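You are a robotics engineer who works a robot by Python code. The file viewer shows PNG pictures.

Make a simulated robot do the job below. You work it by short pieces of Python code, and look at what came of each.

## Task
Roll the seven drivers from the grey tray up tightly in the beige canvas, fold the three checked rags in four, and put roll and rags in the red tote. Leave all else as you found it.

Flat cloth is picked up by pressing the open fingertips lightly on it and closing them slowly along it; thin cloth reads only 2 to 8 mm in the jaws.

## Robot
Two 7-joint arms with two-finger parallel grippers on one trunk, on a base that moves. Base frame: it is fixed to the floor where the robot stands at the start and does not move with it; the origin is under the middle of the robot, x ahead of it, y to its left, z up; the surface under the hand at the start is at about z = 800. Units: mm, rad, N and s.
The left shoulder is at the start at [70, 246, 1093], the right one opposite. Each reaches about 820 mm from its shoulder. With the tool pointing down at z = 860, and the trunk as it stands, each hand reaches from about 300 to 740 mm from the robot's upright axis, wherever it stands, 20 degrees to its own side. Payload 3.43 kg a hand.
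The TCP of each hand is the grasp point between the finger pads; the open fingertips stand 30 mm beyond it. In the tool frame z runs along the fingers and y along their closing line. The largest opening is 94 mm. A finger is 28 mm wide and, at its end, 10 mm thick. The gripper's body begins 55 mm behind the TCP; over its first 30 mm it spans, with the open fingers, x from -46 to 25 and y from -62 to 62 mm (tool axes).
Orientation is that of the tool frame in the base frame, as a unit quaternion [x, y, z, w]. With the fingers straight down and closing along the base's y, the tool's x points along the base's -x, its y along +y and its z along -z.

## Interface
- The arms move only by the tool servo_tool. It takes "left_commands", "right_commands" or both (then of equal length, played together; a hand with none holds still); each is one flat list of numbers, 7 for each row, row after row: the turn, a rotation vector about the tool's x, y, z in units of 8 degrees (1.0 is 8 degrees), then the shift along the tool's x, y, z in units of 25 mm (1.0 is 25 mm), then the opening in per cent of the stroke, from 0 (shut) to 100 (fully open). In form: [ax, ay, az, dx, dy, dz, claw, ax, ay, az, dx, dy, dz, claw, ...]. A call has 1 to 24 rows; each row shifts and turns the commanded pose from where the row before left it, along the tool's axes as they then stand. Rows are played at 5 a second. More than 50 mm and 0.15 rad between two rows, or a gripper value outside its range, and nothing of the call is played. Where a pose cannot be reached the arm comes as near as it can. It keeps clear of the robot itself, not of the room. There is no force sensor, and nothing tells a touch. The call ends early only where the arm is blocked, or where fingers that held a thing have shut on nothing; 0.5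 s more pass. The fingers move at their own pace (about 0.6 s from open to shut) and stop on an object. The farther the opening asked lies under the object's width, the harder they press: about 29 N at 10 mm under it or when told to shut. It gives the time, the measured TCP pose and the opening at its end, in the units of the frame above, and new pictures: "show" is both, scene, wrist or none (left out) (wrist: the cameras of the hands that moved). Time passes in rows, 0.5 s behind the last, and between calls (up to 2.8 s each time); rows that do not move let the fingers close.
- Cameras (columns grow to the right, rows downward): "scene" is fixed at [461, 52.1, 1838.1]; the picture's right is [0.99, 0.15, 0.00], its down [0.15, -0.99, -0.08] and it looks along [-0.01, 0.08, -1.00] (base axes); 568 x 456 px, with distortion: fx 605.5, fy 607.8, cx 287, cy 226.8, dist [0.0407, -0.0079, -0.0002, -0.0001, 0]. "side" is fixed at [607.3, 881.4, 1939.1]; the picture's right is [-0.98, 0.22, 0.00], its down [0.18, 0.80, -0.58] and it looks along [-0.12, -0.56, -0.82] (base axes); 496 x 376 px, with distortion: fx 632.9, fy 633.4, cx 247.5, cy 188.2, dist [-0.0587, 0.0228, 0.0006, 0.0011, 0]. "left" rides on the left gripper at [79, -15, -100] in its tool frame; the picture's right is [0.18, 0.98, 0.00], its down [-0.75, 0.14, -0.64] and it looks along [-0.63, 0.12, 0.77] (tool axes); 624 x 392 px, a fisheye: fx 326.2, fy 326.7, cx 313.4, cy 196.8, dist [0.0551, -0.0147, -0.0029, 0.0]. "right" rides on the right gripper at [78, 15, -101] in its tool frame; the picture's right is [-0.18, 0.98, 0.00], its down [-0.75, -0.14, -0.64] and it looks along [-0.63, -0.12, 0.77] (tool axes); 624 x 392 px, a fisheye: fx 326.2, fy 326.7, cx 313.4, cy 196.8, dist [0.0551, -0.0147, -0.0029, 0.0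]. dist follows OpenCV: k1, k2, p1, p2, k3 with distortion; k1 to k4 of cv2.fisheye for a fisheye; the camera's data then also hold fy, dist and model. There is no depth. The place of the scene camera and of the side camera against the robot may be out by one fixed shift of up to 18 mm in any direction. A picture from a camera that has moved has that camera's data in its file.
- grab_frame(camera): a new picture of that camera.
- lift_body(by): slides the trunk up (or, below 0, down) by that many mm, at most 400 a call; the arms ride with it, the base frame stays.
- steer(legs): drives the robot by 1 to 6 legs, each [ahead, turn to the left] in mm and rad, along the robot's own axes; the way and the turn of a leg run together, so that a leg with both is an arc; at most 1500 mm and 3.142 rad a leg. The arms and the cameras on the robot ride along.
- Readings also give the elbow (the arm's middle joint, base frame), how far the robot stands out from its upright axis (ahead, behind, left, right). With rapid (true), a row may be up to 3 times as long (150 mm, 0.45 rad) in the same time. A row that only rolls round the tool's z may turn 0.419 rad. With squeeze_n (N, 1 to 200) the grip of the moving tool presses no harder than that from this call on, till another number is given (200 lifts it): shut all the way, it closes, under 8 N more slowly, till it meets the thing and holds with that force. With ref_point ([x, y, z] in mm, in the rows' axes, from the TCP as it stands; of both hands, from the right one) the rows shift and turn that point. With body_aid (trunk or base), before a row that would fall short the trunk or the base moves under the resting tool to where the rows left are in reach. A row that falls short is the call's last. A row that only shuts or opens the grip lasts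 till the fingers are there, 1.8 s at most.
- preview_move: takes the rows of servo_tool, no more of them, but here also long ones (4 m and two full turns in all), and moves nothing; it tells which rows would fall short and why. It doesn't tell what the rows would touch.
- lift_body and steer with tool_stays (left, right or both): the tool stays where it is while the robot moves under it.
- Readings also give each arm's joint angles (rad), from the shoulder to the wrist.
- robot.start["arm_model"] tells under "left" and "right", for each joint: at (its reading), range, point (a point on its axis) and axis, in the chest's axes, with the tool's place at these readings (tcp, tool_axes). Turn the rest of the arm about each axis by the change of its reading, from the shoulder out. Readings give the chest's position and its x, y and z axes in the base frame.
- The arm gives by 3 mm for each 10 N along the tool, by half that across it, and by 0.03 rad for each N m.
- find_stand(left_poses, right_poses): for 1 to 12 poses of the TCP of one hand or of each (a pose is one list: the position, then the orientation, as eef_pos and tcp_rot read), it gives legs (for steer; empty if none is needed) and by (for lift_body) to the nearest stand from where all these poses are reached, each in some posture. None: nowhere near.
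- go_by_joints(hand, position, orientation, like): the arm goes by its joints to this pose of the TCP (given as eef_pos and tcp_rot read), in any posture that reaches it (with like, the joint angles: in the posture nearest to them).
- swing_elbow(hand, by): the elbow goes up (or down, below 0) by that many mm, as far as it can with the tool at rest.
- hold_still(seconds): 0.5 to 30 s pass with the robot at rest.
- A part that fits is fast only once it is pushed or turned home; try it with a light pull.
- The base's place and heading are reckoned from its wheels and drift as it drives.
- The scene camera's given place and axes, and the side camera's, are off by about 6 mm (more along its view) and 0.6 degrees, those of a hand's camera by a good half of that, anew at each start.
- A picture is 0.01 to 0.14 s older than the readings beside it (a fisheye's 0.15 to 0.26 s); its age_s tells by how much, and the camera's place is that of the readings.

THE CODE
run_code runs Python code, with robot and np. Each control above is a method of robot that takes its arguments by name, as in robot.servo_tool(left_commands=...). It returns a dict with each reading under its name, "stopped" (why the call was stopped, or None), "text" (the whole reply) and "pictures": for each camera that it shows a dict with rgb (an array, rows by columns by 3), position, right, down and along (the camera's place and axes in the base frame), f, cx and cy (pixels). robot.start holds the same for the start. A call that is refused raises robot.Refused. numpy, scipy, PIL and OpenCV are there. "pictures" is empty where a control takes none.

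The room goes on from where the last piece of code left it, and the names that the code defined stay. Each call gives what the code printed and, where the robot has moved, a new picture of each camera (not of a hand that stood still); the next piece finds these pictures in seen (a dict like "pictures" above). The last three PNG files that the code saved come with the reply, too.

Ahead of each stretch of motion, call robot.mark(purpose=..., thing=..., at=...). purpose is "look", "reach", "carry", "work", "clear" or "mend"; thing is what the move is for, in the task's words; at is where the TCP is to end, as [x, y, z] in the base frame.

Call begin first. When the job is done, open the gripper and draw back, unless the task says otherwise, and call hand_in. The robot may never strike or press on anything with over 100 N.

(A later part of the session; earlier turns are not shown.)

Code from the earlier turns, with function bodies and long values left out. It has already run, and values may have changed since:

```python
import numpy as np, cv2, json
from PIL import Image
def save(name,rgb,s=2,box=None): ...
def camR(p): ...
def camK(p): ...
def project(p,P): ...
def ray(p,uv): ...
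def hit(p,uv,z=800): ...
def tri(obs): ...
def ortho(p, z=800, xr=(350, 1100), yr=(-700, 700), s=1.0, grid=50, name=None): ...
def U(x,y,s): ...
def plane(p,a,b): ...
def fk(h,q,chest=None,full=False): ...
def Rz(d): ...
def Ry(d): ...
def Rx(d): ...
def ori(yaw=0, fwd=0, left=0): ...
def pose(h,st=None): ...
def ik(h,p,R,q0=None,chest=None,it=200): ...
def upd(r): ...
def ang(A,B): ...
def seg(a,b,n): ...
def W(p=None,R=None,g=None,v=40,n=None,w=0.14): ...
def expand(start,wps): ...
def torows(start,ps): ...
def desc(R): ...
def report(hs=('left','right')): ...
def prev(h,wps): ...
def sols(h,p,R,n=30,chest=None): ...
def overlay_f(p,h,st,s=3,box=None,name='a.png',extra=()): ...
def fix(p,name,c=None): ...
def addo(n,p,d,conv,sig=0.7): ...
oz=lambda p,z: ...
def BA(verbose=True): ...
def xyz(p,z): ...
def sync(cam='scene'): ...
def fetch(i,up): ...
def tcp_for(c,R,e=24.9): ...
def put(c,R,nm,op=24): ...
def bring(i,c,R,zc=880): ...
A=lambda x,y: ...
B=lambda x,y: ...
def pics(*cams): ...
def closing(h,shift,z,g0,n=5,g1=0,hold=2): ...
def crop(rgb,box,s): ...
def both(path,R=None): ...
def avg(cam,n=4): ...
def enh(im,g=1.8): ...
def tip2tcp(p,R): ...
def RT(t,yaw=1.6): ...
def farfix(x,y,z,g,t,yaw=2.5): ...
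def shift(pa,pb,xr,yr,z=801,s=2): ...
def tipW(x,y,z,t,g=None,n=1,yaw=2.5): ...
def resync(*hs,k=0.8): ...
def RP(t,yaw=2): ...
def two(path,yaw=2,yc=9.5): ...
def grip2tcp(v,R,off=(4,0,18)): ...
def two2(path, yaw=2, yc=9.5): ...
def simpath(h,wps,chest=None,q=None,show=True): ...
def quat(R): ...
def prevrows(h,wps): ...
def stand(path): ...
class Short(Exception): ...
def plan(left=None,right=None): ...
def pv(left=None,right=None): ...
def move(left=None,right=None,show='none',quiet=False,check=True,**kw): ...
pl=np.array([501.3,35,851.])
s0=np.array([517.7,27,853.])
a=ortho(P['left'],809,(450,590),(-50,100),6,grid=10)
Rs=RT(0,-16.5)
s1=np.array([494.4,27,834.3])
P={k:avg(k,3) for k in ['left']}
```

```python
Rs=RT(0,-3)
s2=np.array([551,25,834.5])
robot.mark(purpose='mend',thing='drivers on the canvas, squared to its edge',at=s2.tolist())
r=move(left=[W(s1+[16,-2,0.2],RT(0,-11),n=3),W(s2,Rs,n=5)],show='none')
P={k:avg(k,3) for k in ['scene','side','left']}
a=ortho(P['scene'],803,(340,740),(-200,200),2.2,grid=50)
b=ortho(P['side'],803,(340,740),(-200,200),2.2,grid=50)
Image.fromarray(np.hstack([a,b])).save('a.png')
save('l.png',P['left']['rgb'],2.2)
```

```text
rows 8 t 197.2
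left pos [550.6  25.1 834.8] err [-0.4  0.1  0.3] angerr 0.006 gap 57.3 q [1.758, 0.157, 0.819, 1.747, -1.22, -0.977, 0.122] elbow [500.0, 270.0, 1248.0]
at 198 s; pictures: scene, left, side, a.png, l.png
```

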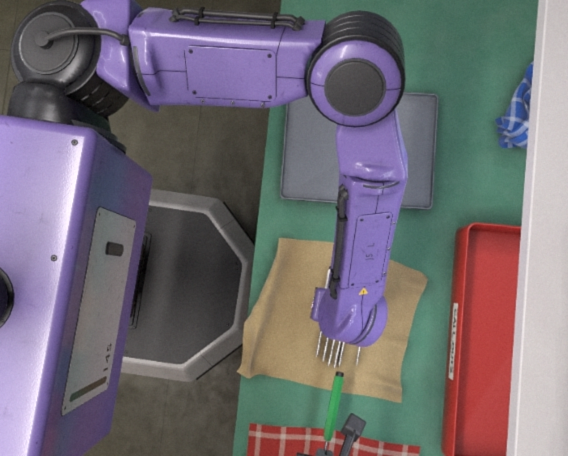

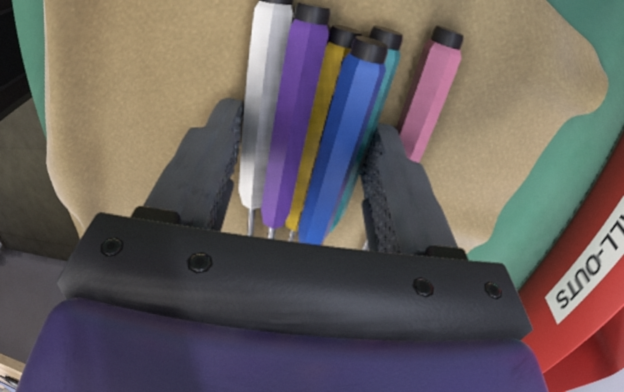

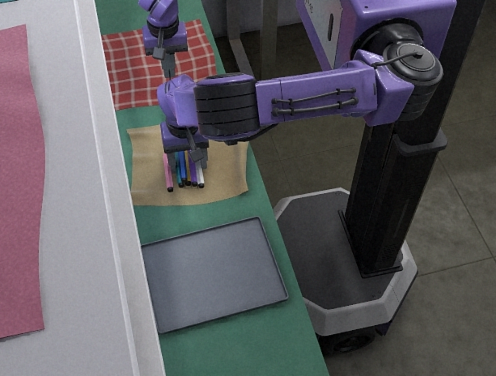

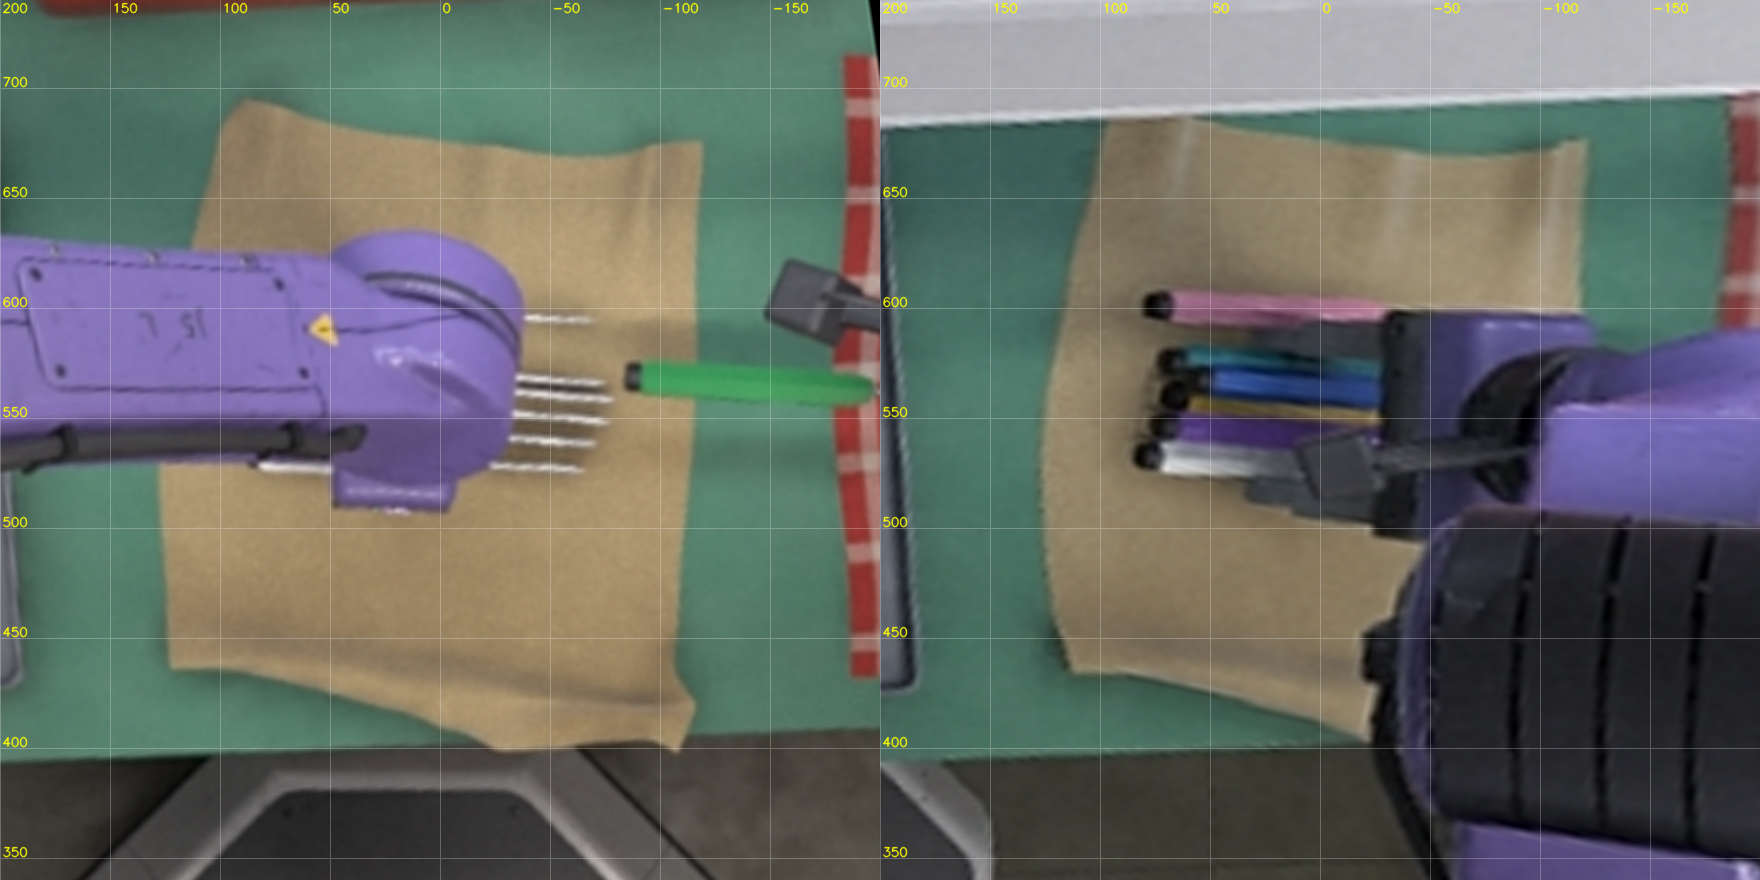

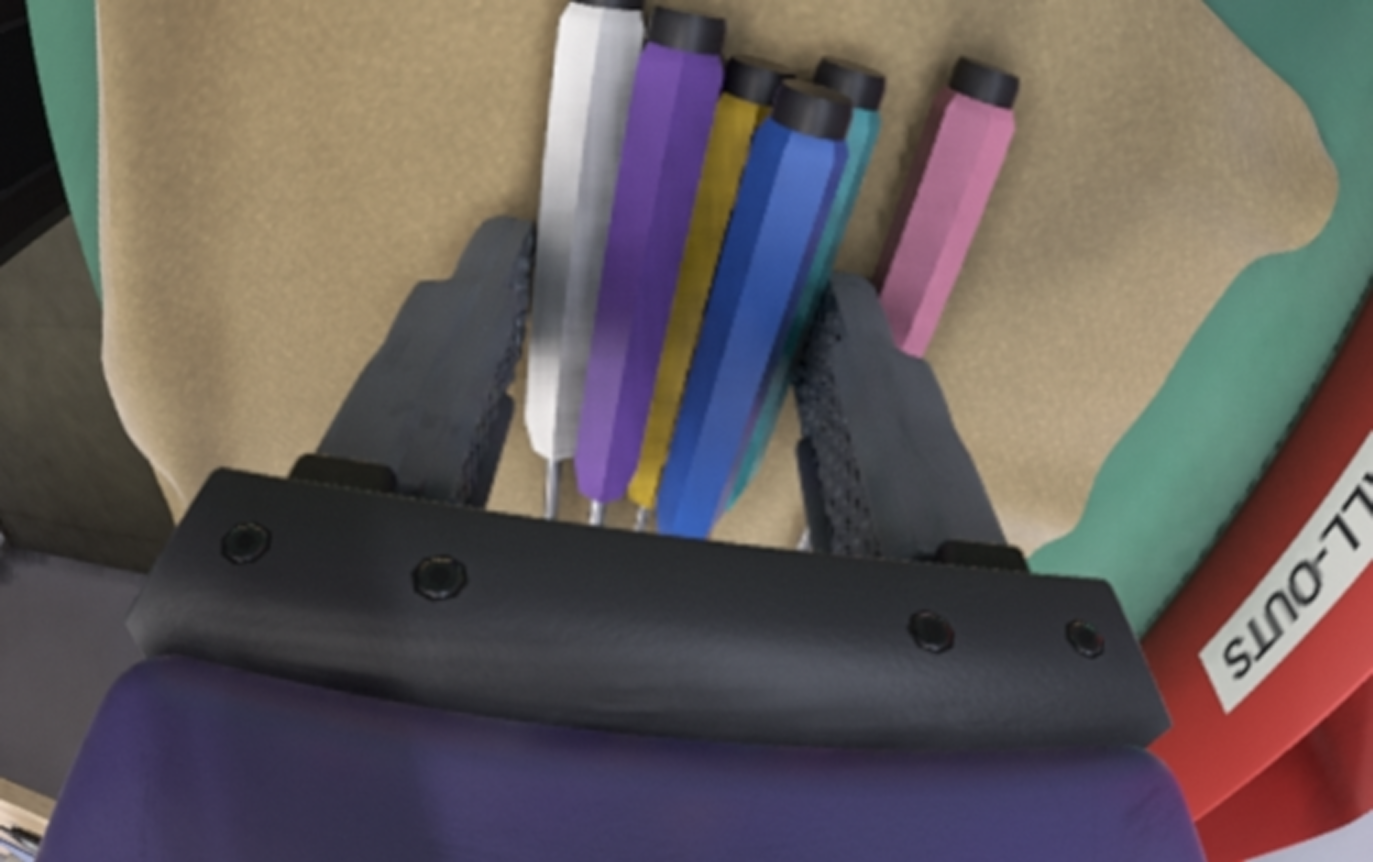

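```python
robot.mark(purpose='mend',thing='drivers on the canvas, gathered into one stack',at=[552.5,25,834.3])
r=move(left=[W([549.5,25,835],g=60,n=1),W([549.5,25,851],n=2),W([565,25,852],g=92,n=2),W(n=1),W([565,25,834.3],n=3),
             W([559,25,834.3],g=76,n=2),W([552.5,25,834.3],g=60,n=4),W(n=1)],show='none')
P={k:avg(k,3) for k in ['left']}
save('l.png',P['left']['rgb'],2.2)
```

```text
rows 16 t 201.3
left pos [553.7  24.8 837.9] err [ 1.2 -0.2  3.6] angerr 0.011 gap 68.8 q [1.777, 0.152, 0.813, 1.752, -1.213, -0.972, 0.122] elbow [499.0, 269.0, 1251.0]
at 202 s; pictures: scene, left, side, l.png
```

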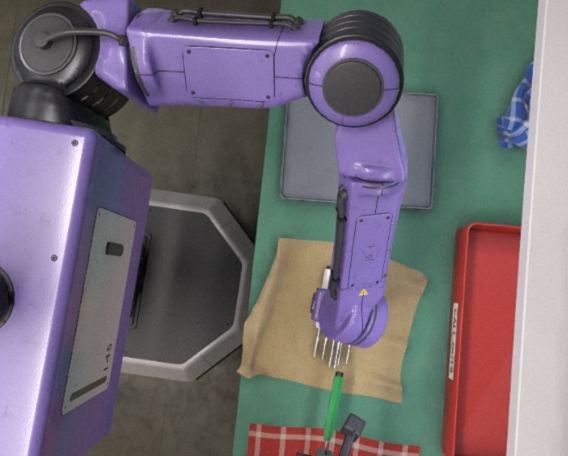

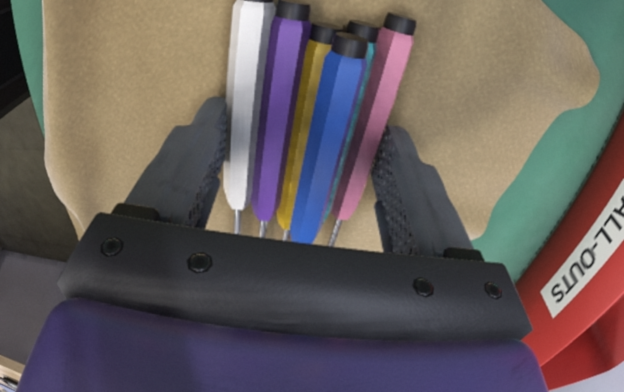

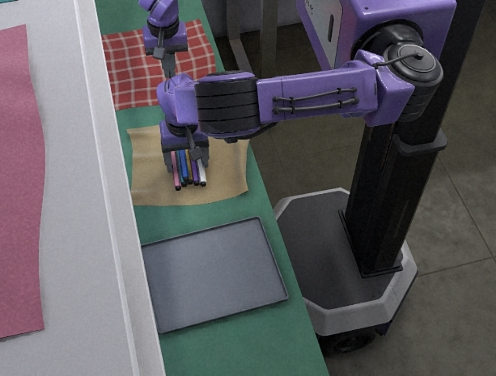

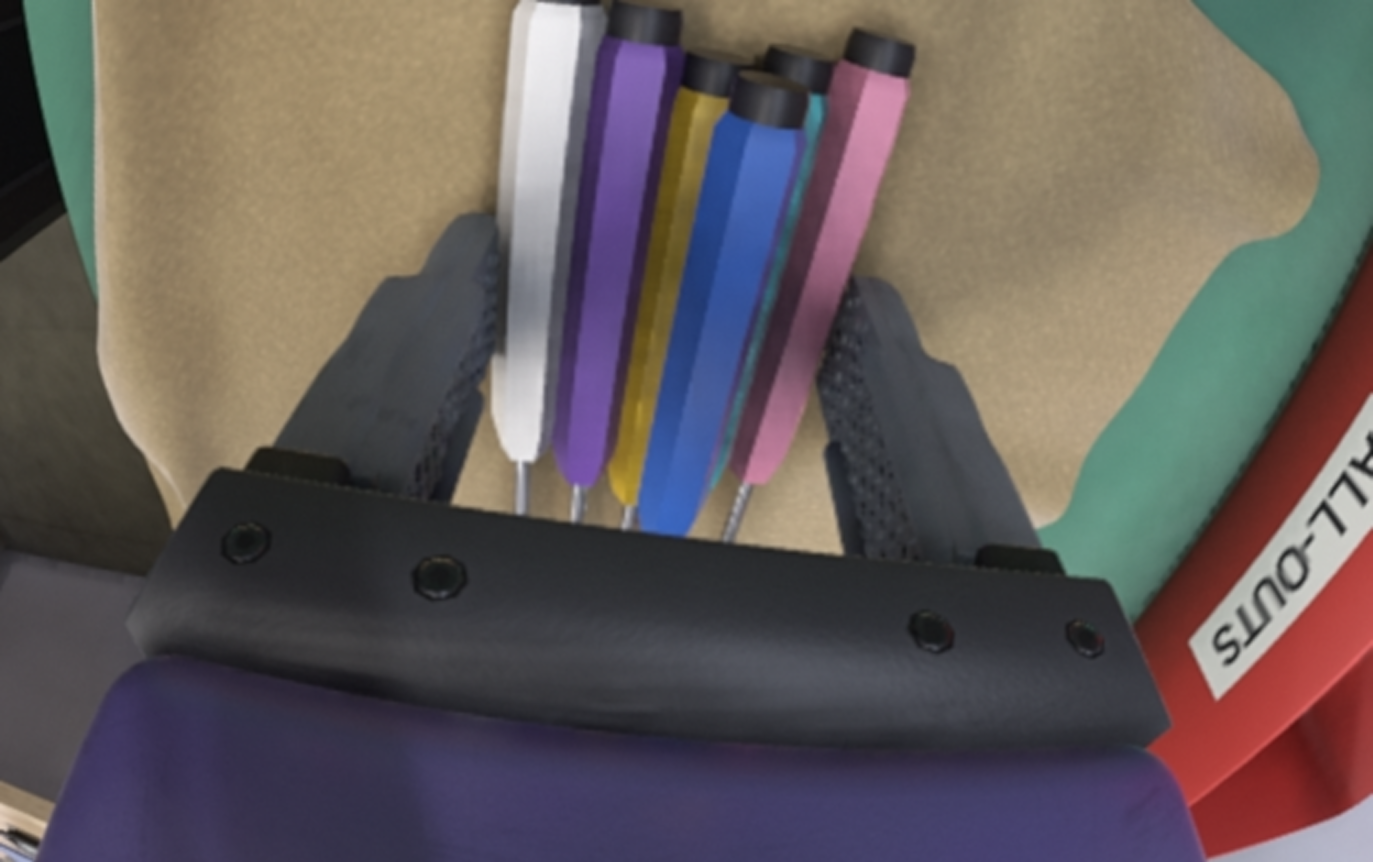

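```python
robot.mark(purpose='mend',thing='drivers on the canvas, gathered into one stack',at=[561,25,839])
wp=[farfix(583.5,23.5,805,60,-3,-3),farfix(583.5,23.5,804.5,60,-6,-3),farfix(583.5,23.5,804.3,60,-9,-3),farfix(583.5,23.5,804.3,59,-12,-3),farfix(583.5,23.5,804.3,56,-14,-3),W(n=1)]
print([np.round(w['p'],1) for w in wp[:-1]])
r=move(left=wp,show='none')
P={k:avg(k,3) for k in ['left','side']}
save('l.png',P['left']['rgb'],2.2)
save('s.png',P['side']['rgb'],8,(130,130,260,220))
```

```text
[array([555.2,  25. , 836.5]), array([556.8,  24.9, 837.5]), array([558.6,  24.8, 838.6]), array([560.9,  24.7, 839.8]), array([563.6,  24.5, 840.2])]
rows 6 t 204.7
left pos [563.3  24.2 843.5] err [-0.3 -0.3  3.3] angerr 0.008 gap 68.6 q [1.674, 0.169, 0.906, 1.532, -0.822, -1.213, -0.155] elbow [501.0, 272.0, 1224.0]
at 207 s; pictures: scene, left, side, l.png, s.png
```

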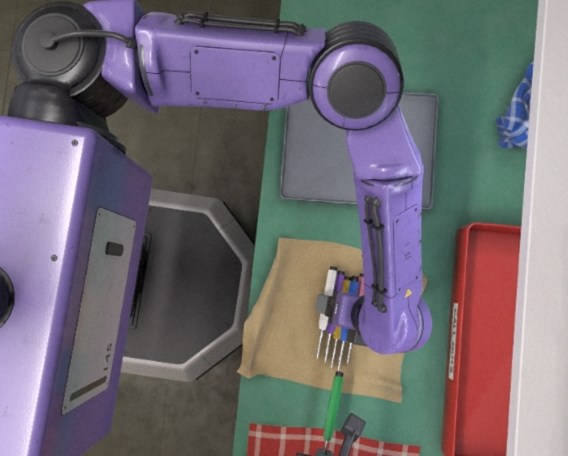

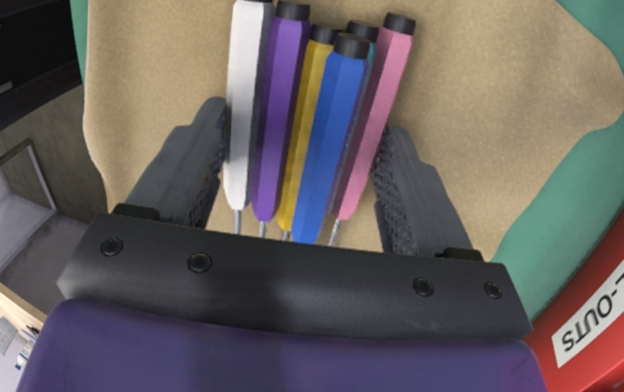

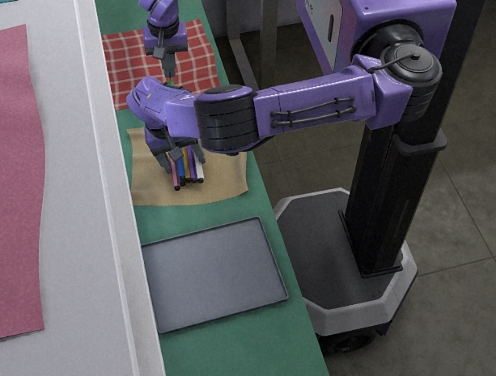

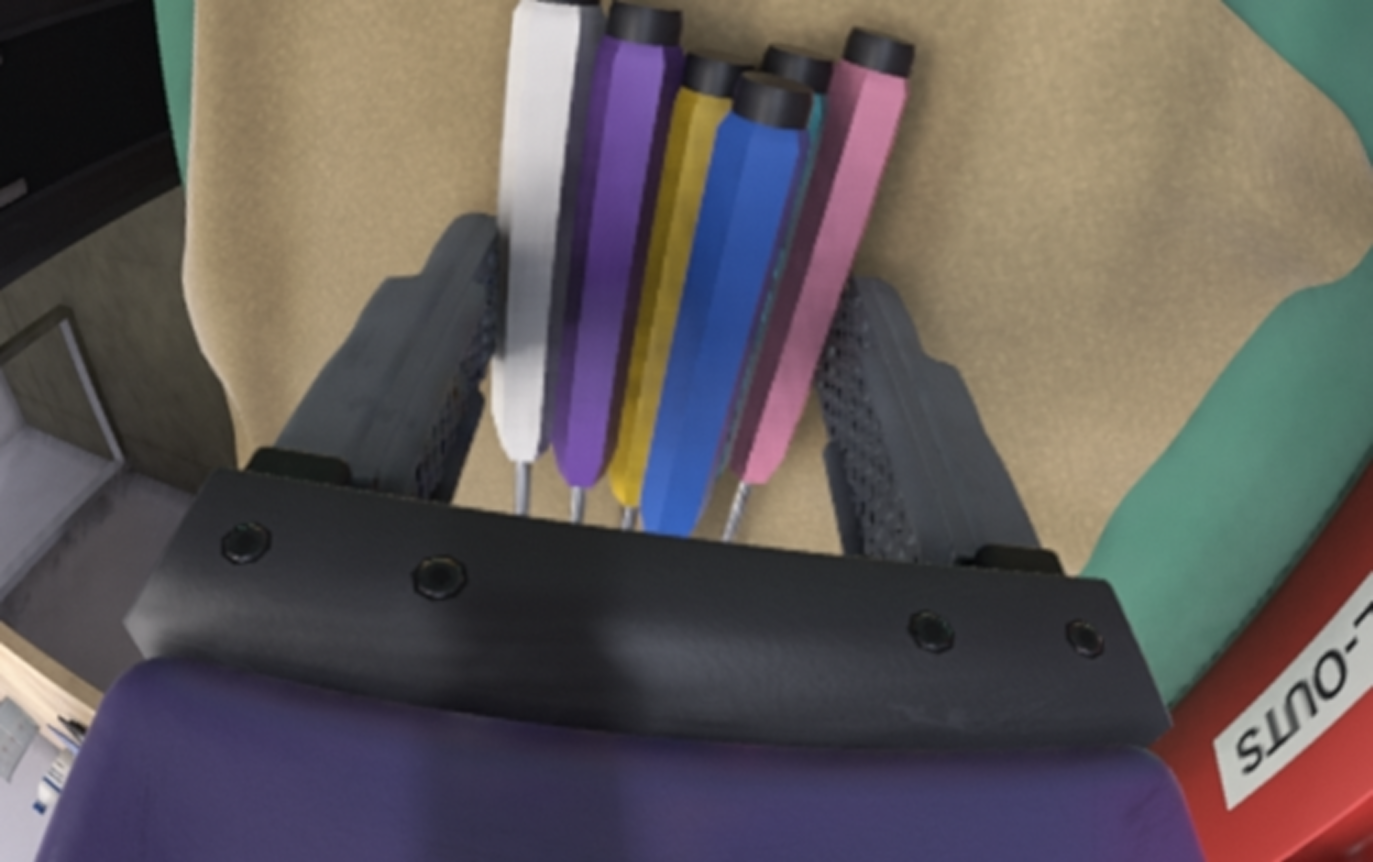

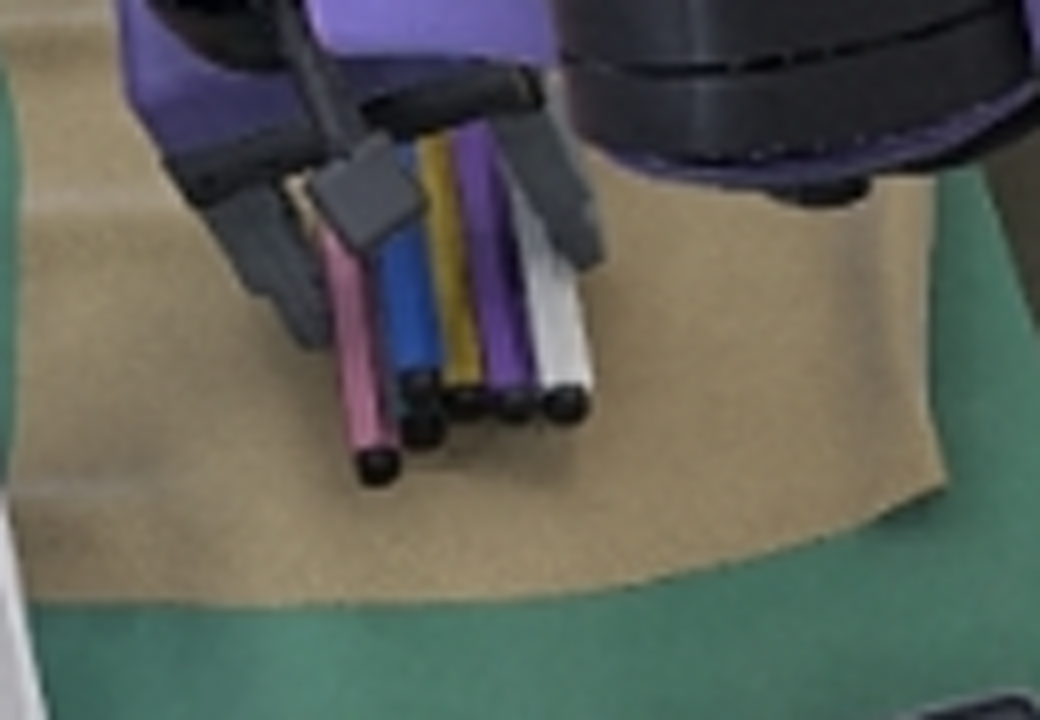

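```python
robot.mark(purpose='mend',thing='drivers on the canvas, gathered into one stack',at=[548,25,837.5])
r=move(left=[W([553,25,839.5],RT(-6,-3),n=2),W([547.5,25,837.5],RT(0,-3),n=2),W(g=69,n=1),W(g=73,n=1),W(g=78,n=1),W(g=84,n=1)],show='none',quiet=True)
robot.mark(purpose='clear',thing='drivers on the canvas',at=[590,215,930])
r=move(left=[W([547.5,25,875],n=2),W([590,215,930],Rz(0)@ori(-45,0),50,n=6)],show='none')
P={k:avg(k,3) for k in ['scene','side','right']}
a=ortho(P['scene'],812,(480,620),(-100,110),4.5,grid=10)
b=ortho(P['side'],812,(480,620),(-100,110),4.5,grid=10)
Image.fromarray(np.hstack([a,b])).save('a.png')
```

```text
rows 8 t 212.1
left pos [589.4 215.2 930.6] err [-0.6  0.2  0.6] angerr 0.005 gap 49.9 q [2.19, 0.682, 0.557, 2.0, -1.033, -1.018, 0.464] elbow [417.0, 417.0, 1329.0]
at 212 s; pictures: scene, left, side, a.png
```

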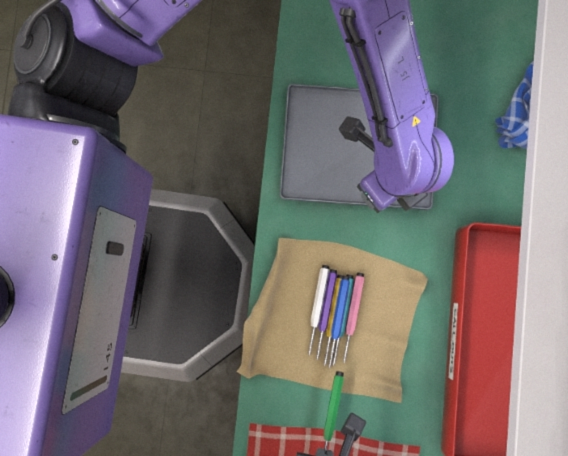

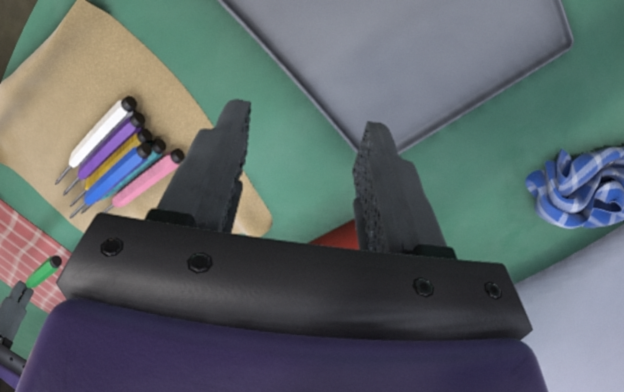

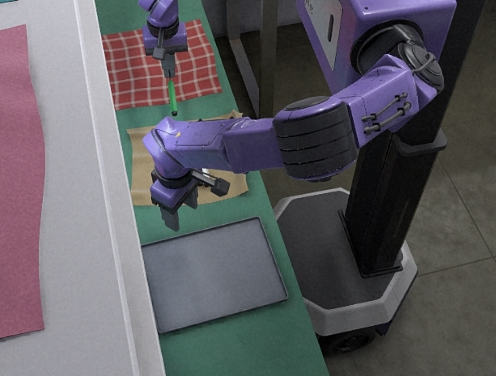

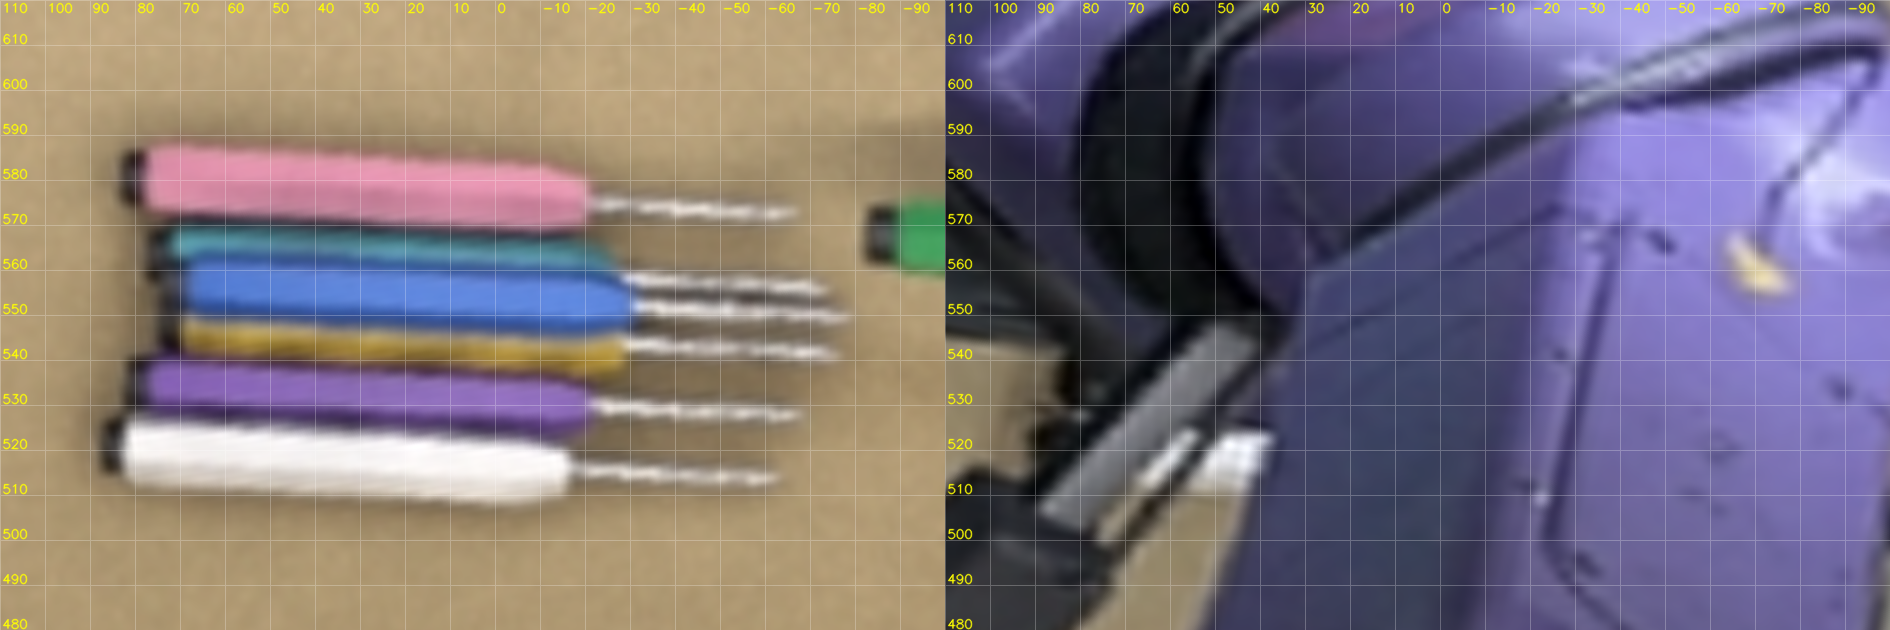

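```python
Rg=RT(0,-2.7)
gp=np.array([565.8,-52,849.])
robot.mark(purpose='mend',thing='green driver, back on the stack',at=gp.tolist())
r=move(right=[W(gp+[1,-12,26],Rg,n=5),W(gp+[0.5,0,10],n=2),W(gp,n=2)],show='none')
P={k:avg(k,3) for k in ['right','side']}
save('r.png',P['right']['rgb'],2.2)
save('s.png',P['side']['rgb'],8,(130,110,260,200))
```

```text
rows 9 t 214.4
right pos [566.7 -52.1 849.5] err [ 0.9 -0.1  0.5] angerr 0.005 gap 2.6 q [1.876, 0.176, 0.724, 1.785, 1.55, 0.878, -0.367] elbow [494.0, -278.0, 1278.0]
at 214 s; pictures: scene, right, side, r.png, s.png
```

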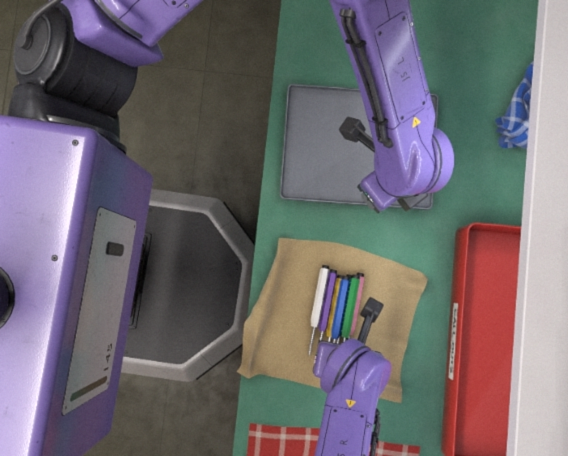

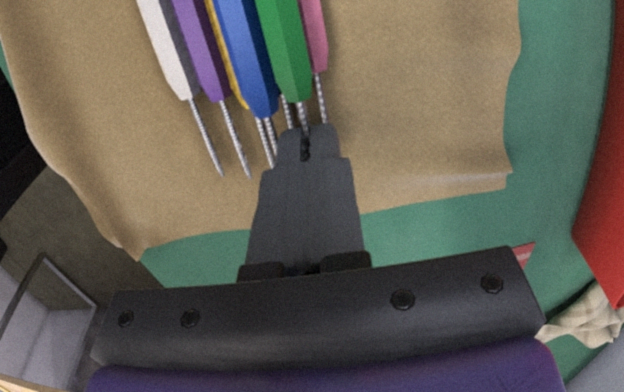

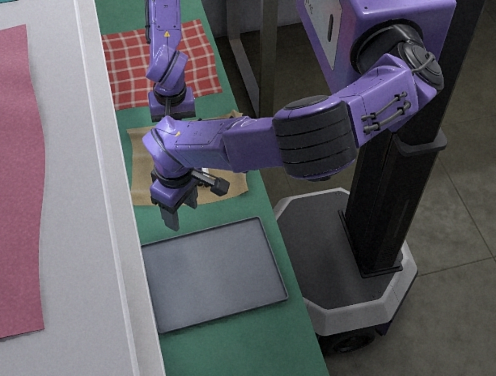

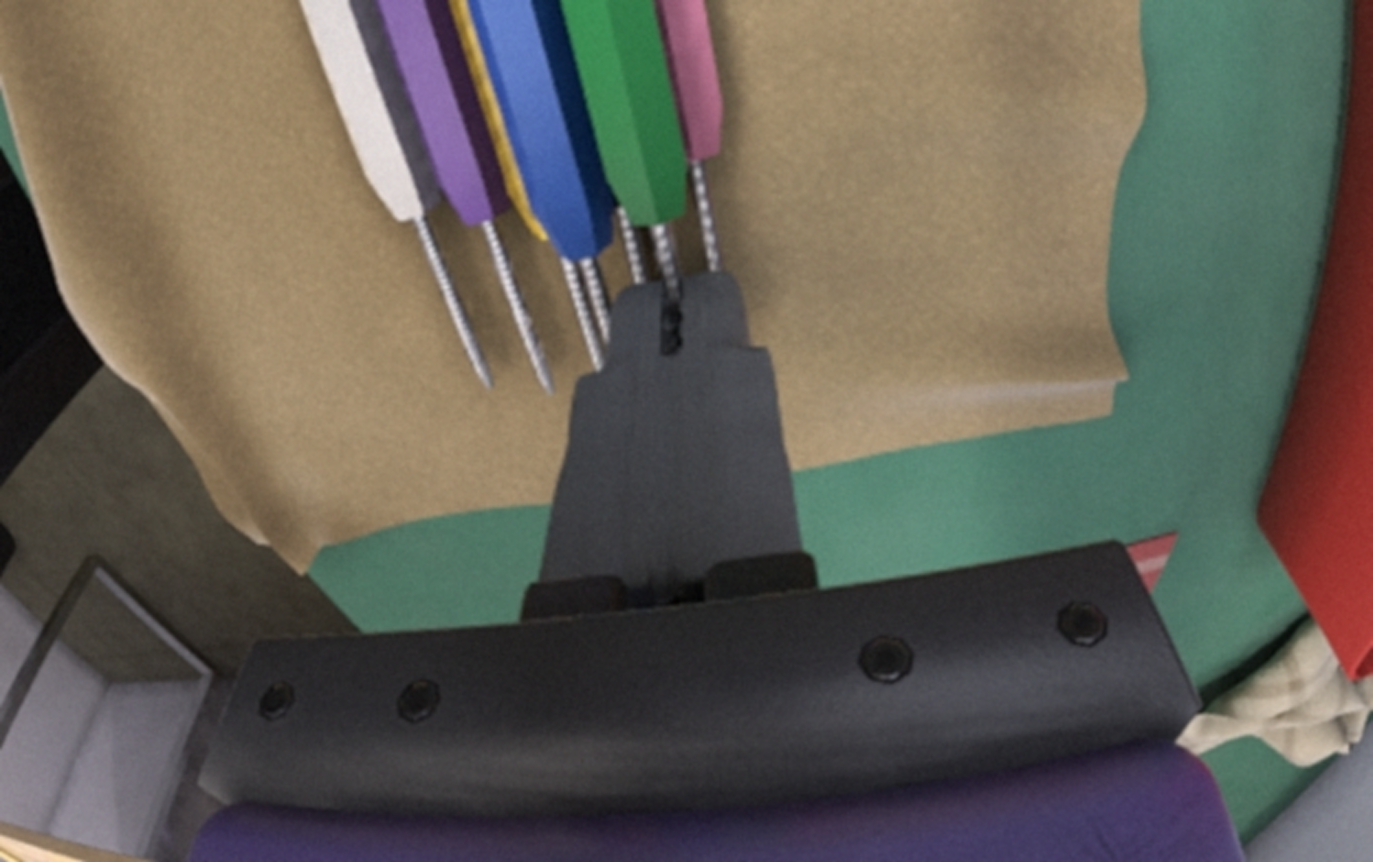

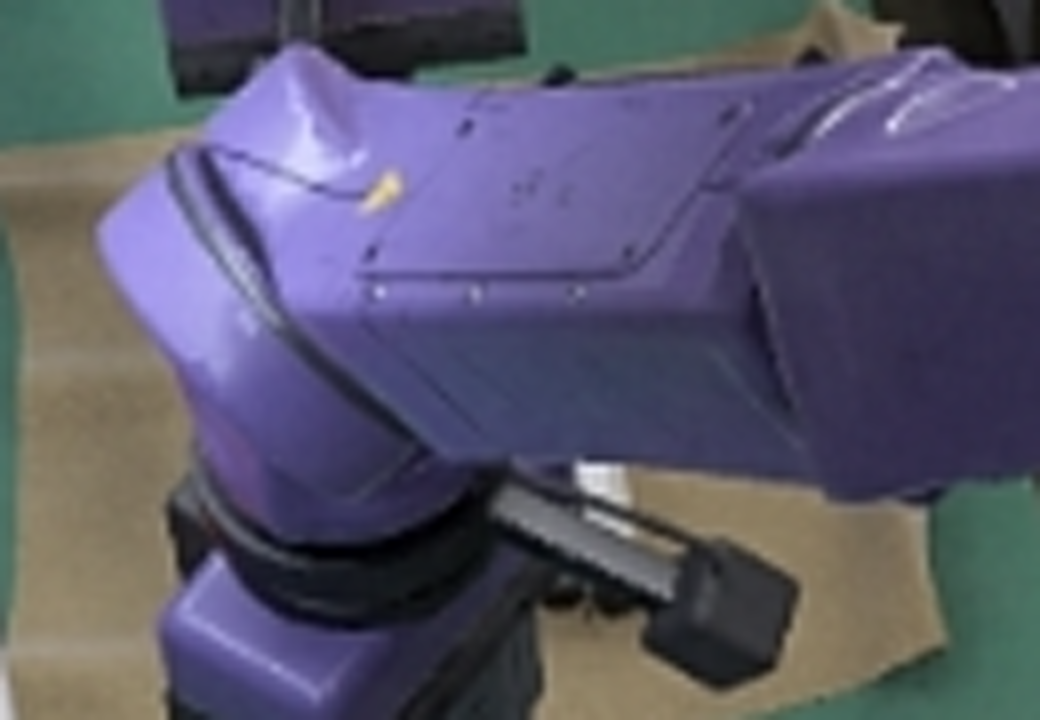

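```python
wq=np.array([514.2,-48.5,834.3])
robot.mark(purpose='mend',thing='white driver, onto the stack',at=wq.tolist())
r=move(right=[W(gp+[0.3,0,-0.7],n=1),W(gp+[3,0,-0.7],g=12.5,n=2),W(gp+[3,0,12],n=2),W(wq+[12,0,29],n=3),W(wq+[-4,0,18],n=2)],show='none')
P={k:avg(k,3) for k in ['right','scene']}
save('r.png',P['right']['rgb'],2.2)
a=ortho(P['right'],809,(490,600),(-90,20),7,grid=10)
b=ortho(P['scene'],812,(490,600),(-10,100),7,grid=10)
Image.fromarray(np.hstack([b,a])).save('a.png')
```

```text
rows 10 t 217.0
right pos [511.1 -47.9 853.1] err [0.9 0.6 0.8] angerr 0.006 gap 12.2 q [1.925, 0.161, 0.719, 1.97, 1.431, 0.84, -0.122] elbow [491.0, -273.0, 1292.0]
at 217 s; pictures: scene, right, side, r.png, a.png
```

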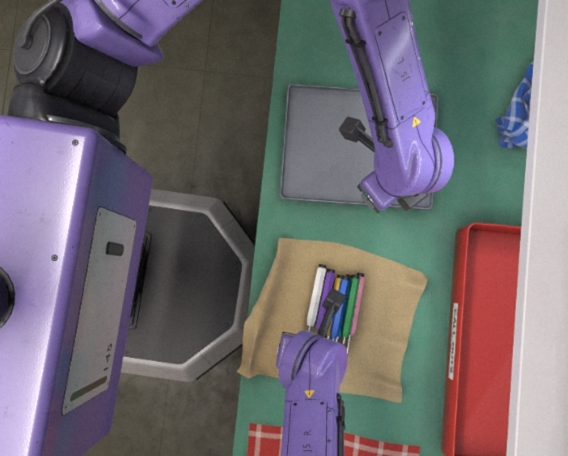

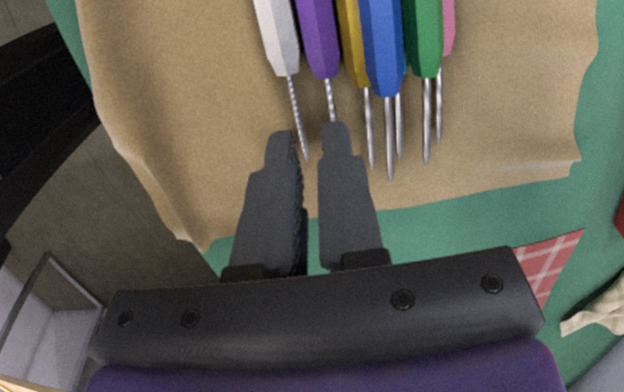

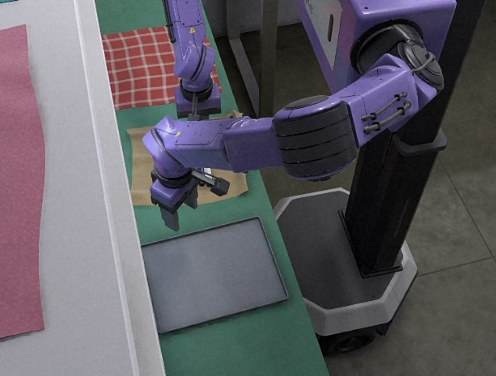

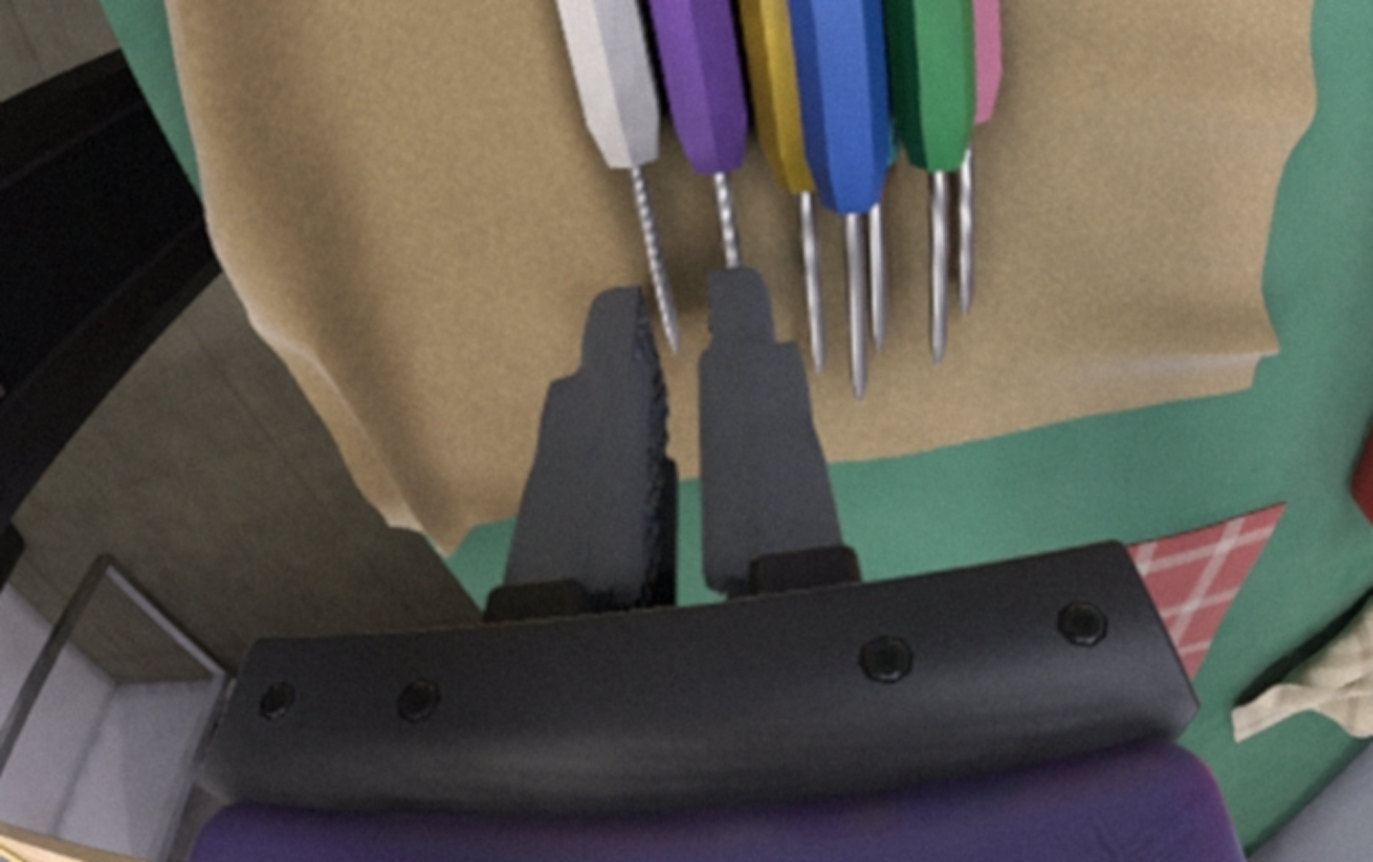

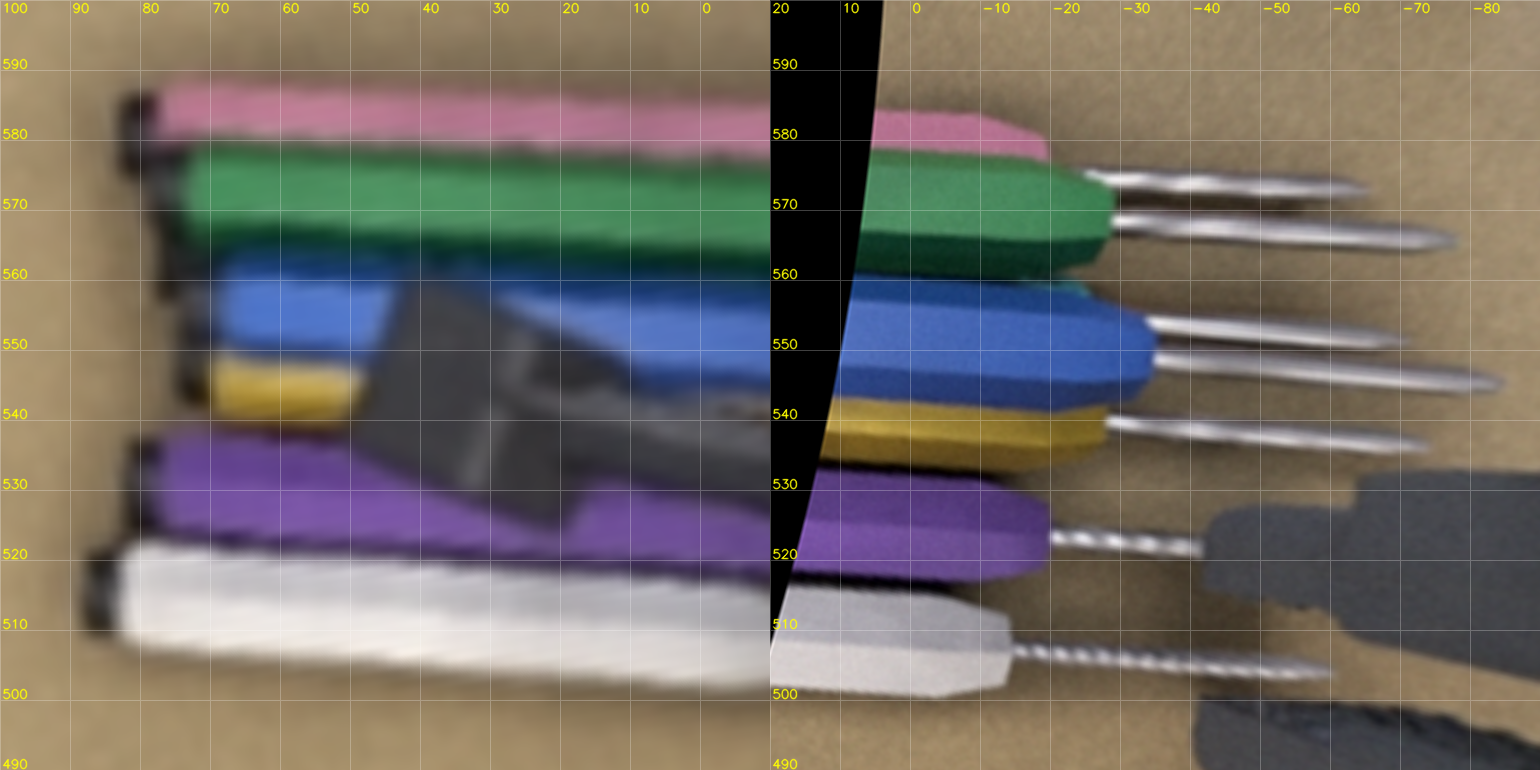

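```python
Rw=RT(0,-3.8)
wq=np.array([504.7,-47,834.3]);wt=np.array([529.8,-52,848.6])
robot.mark(purpose='mend',thing='white driver, onto the stack',at=wt.tolist())
r=move(right=[W(wq+[-2.5,0,14],Rw,n=1),W(wq+[-2.5,0,0],n=2),W(wq,g=0,n=3),W(n=1),W(wq+[-1,0,12],n=2),W(wq+[6,-2,22],n=1),W(wt+[-2,0,8],n=2),W(wt,n=2)],show='none')
P={k:avg(k,3) for k in ['right','scene']}
save('r.png',P['right']['rgb'],2.2)
```

```text
rows 14 t 221.5
right pos [530.5 -51.3 849.2] err [0.7 0.7 0.6] angerr 0.003 gap 2.9 q [1.909, 0.164, 0.71, 1.906, 1.48, 0.84, -0.192] elbow [492.0, -274.0, 1288.0]
at 221 s; pictures: scene, right, side, r.png
```

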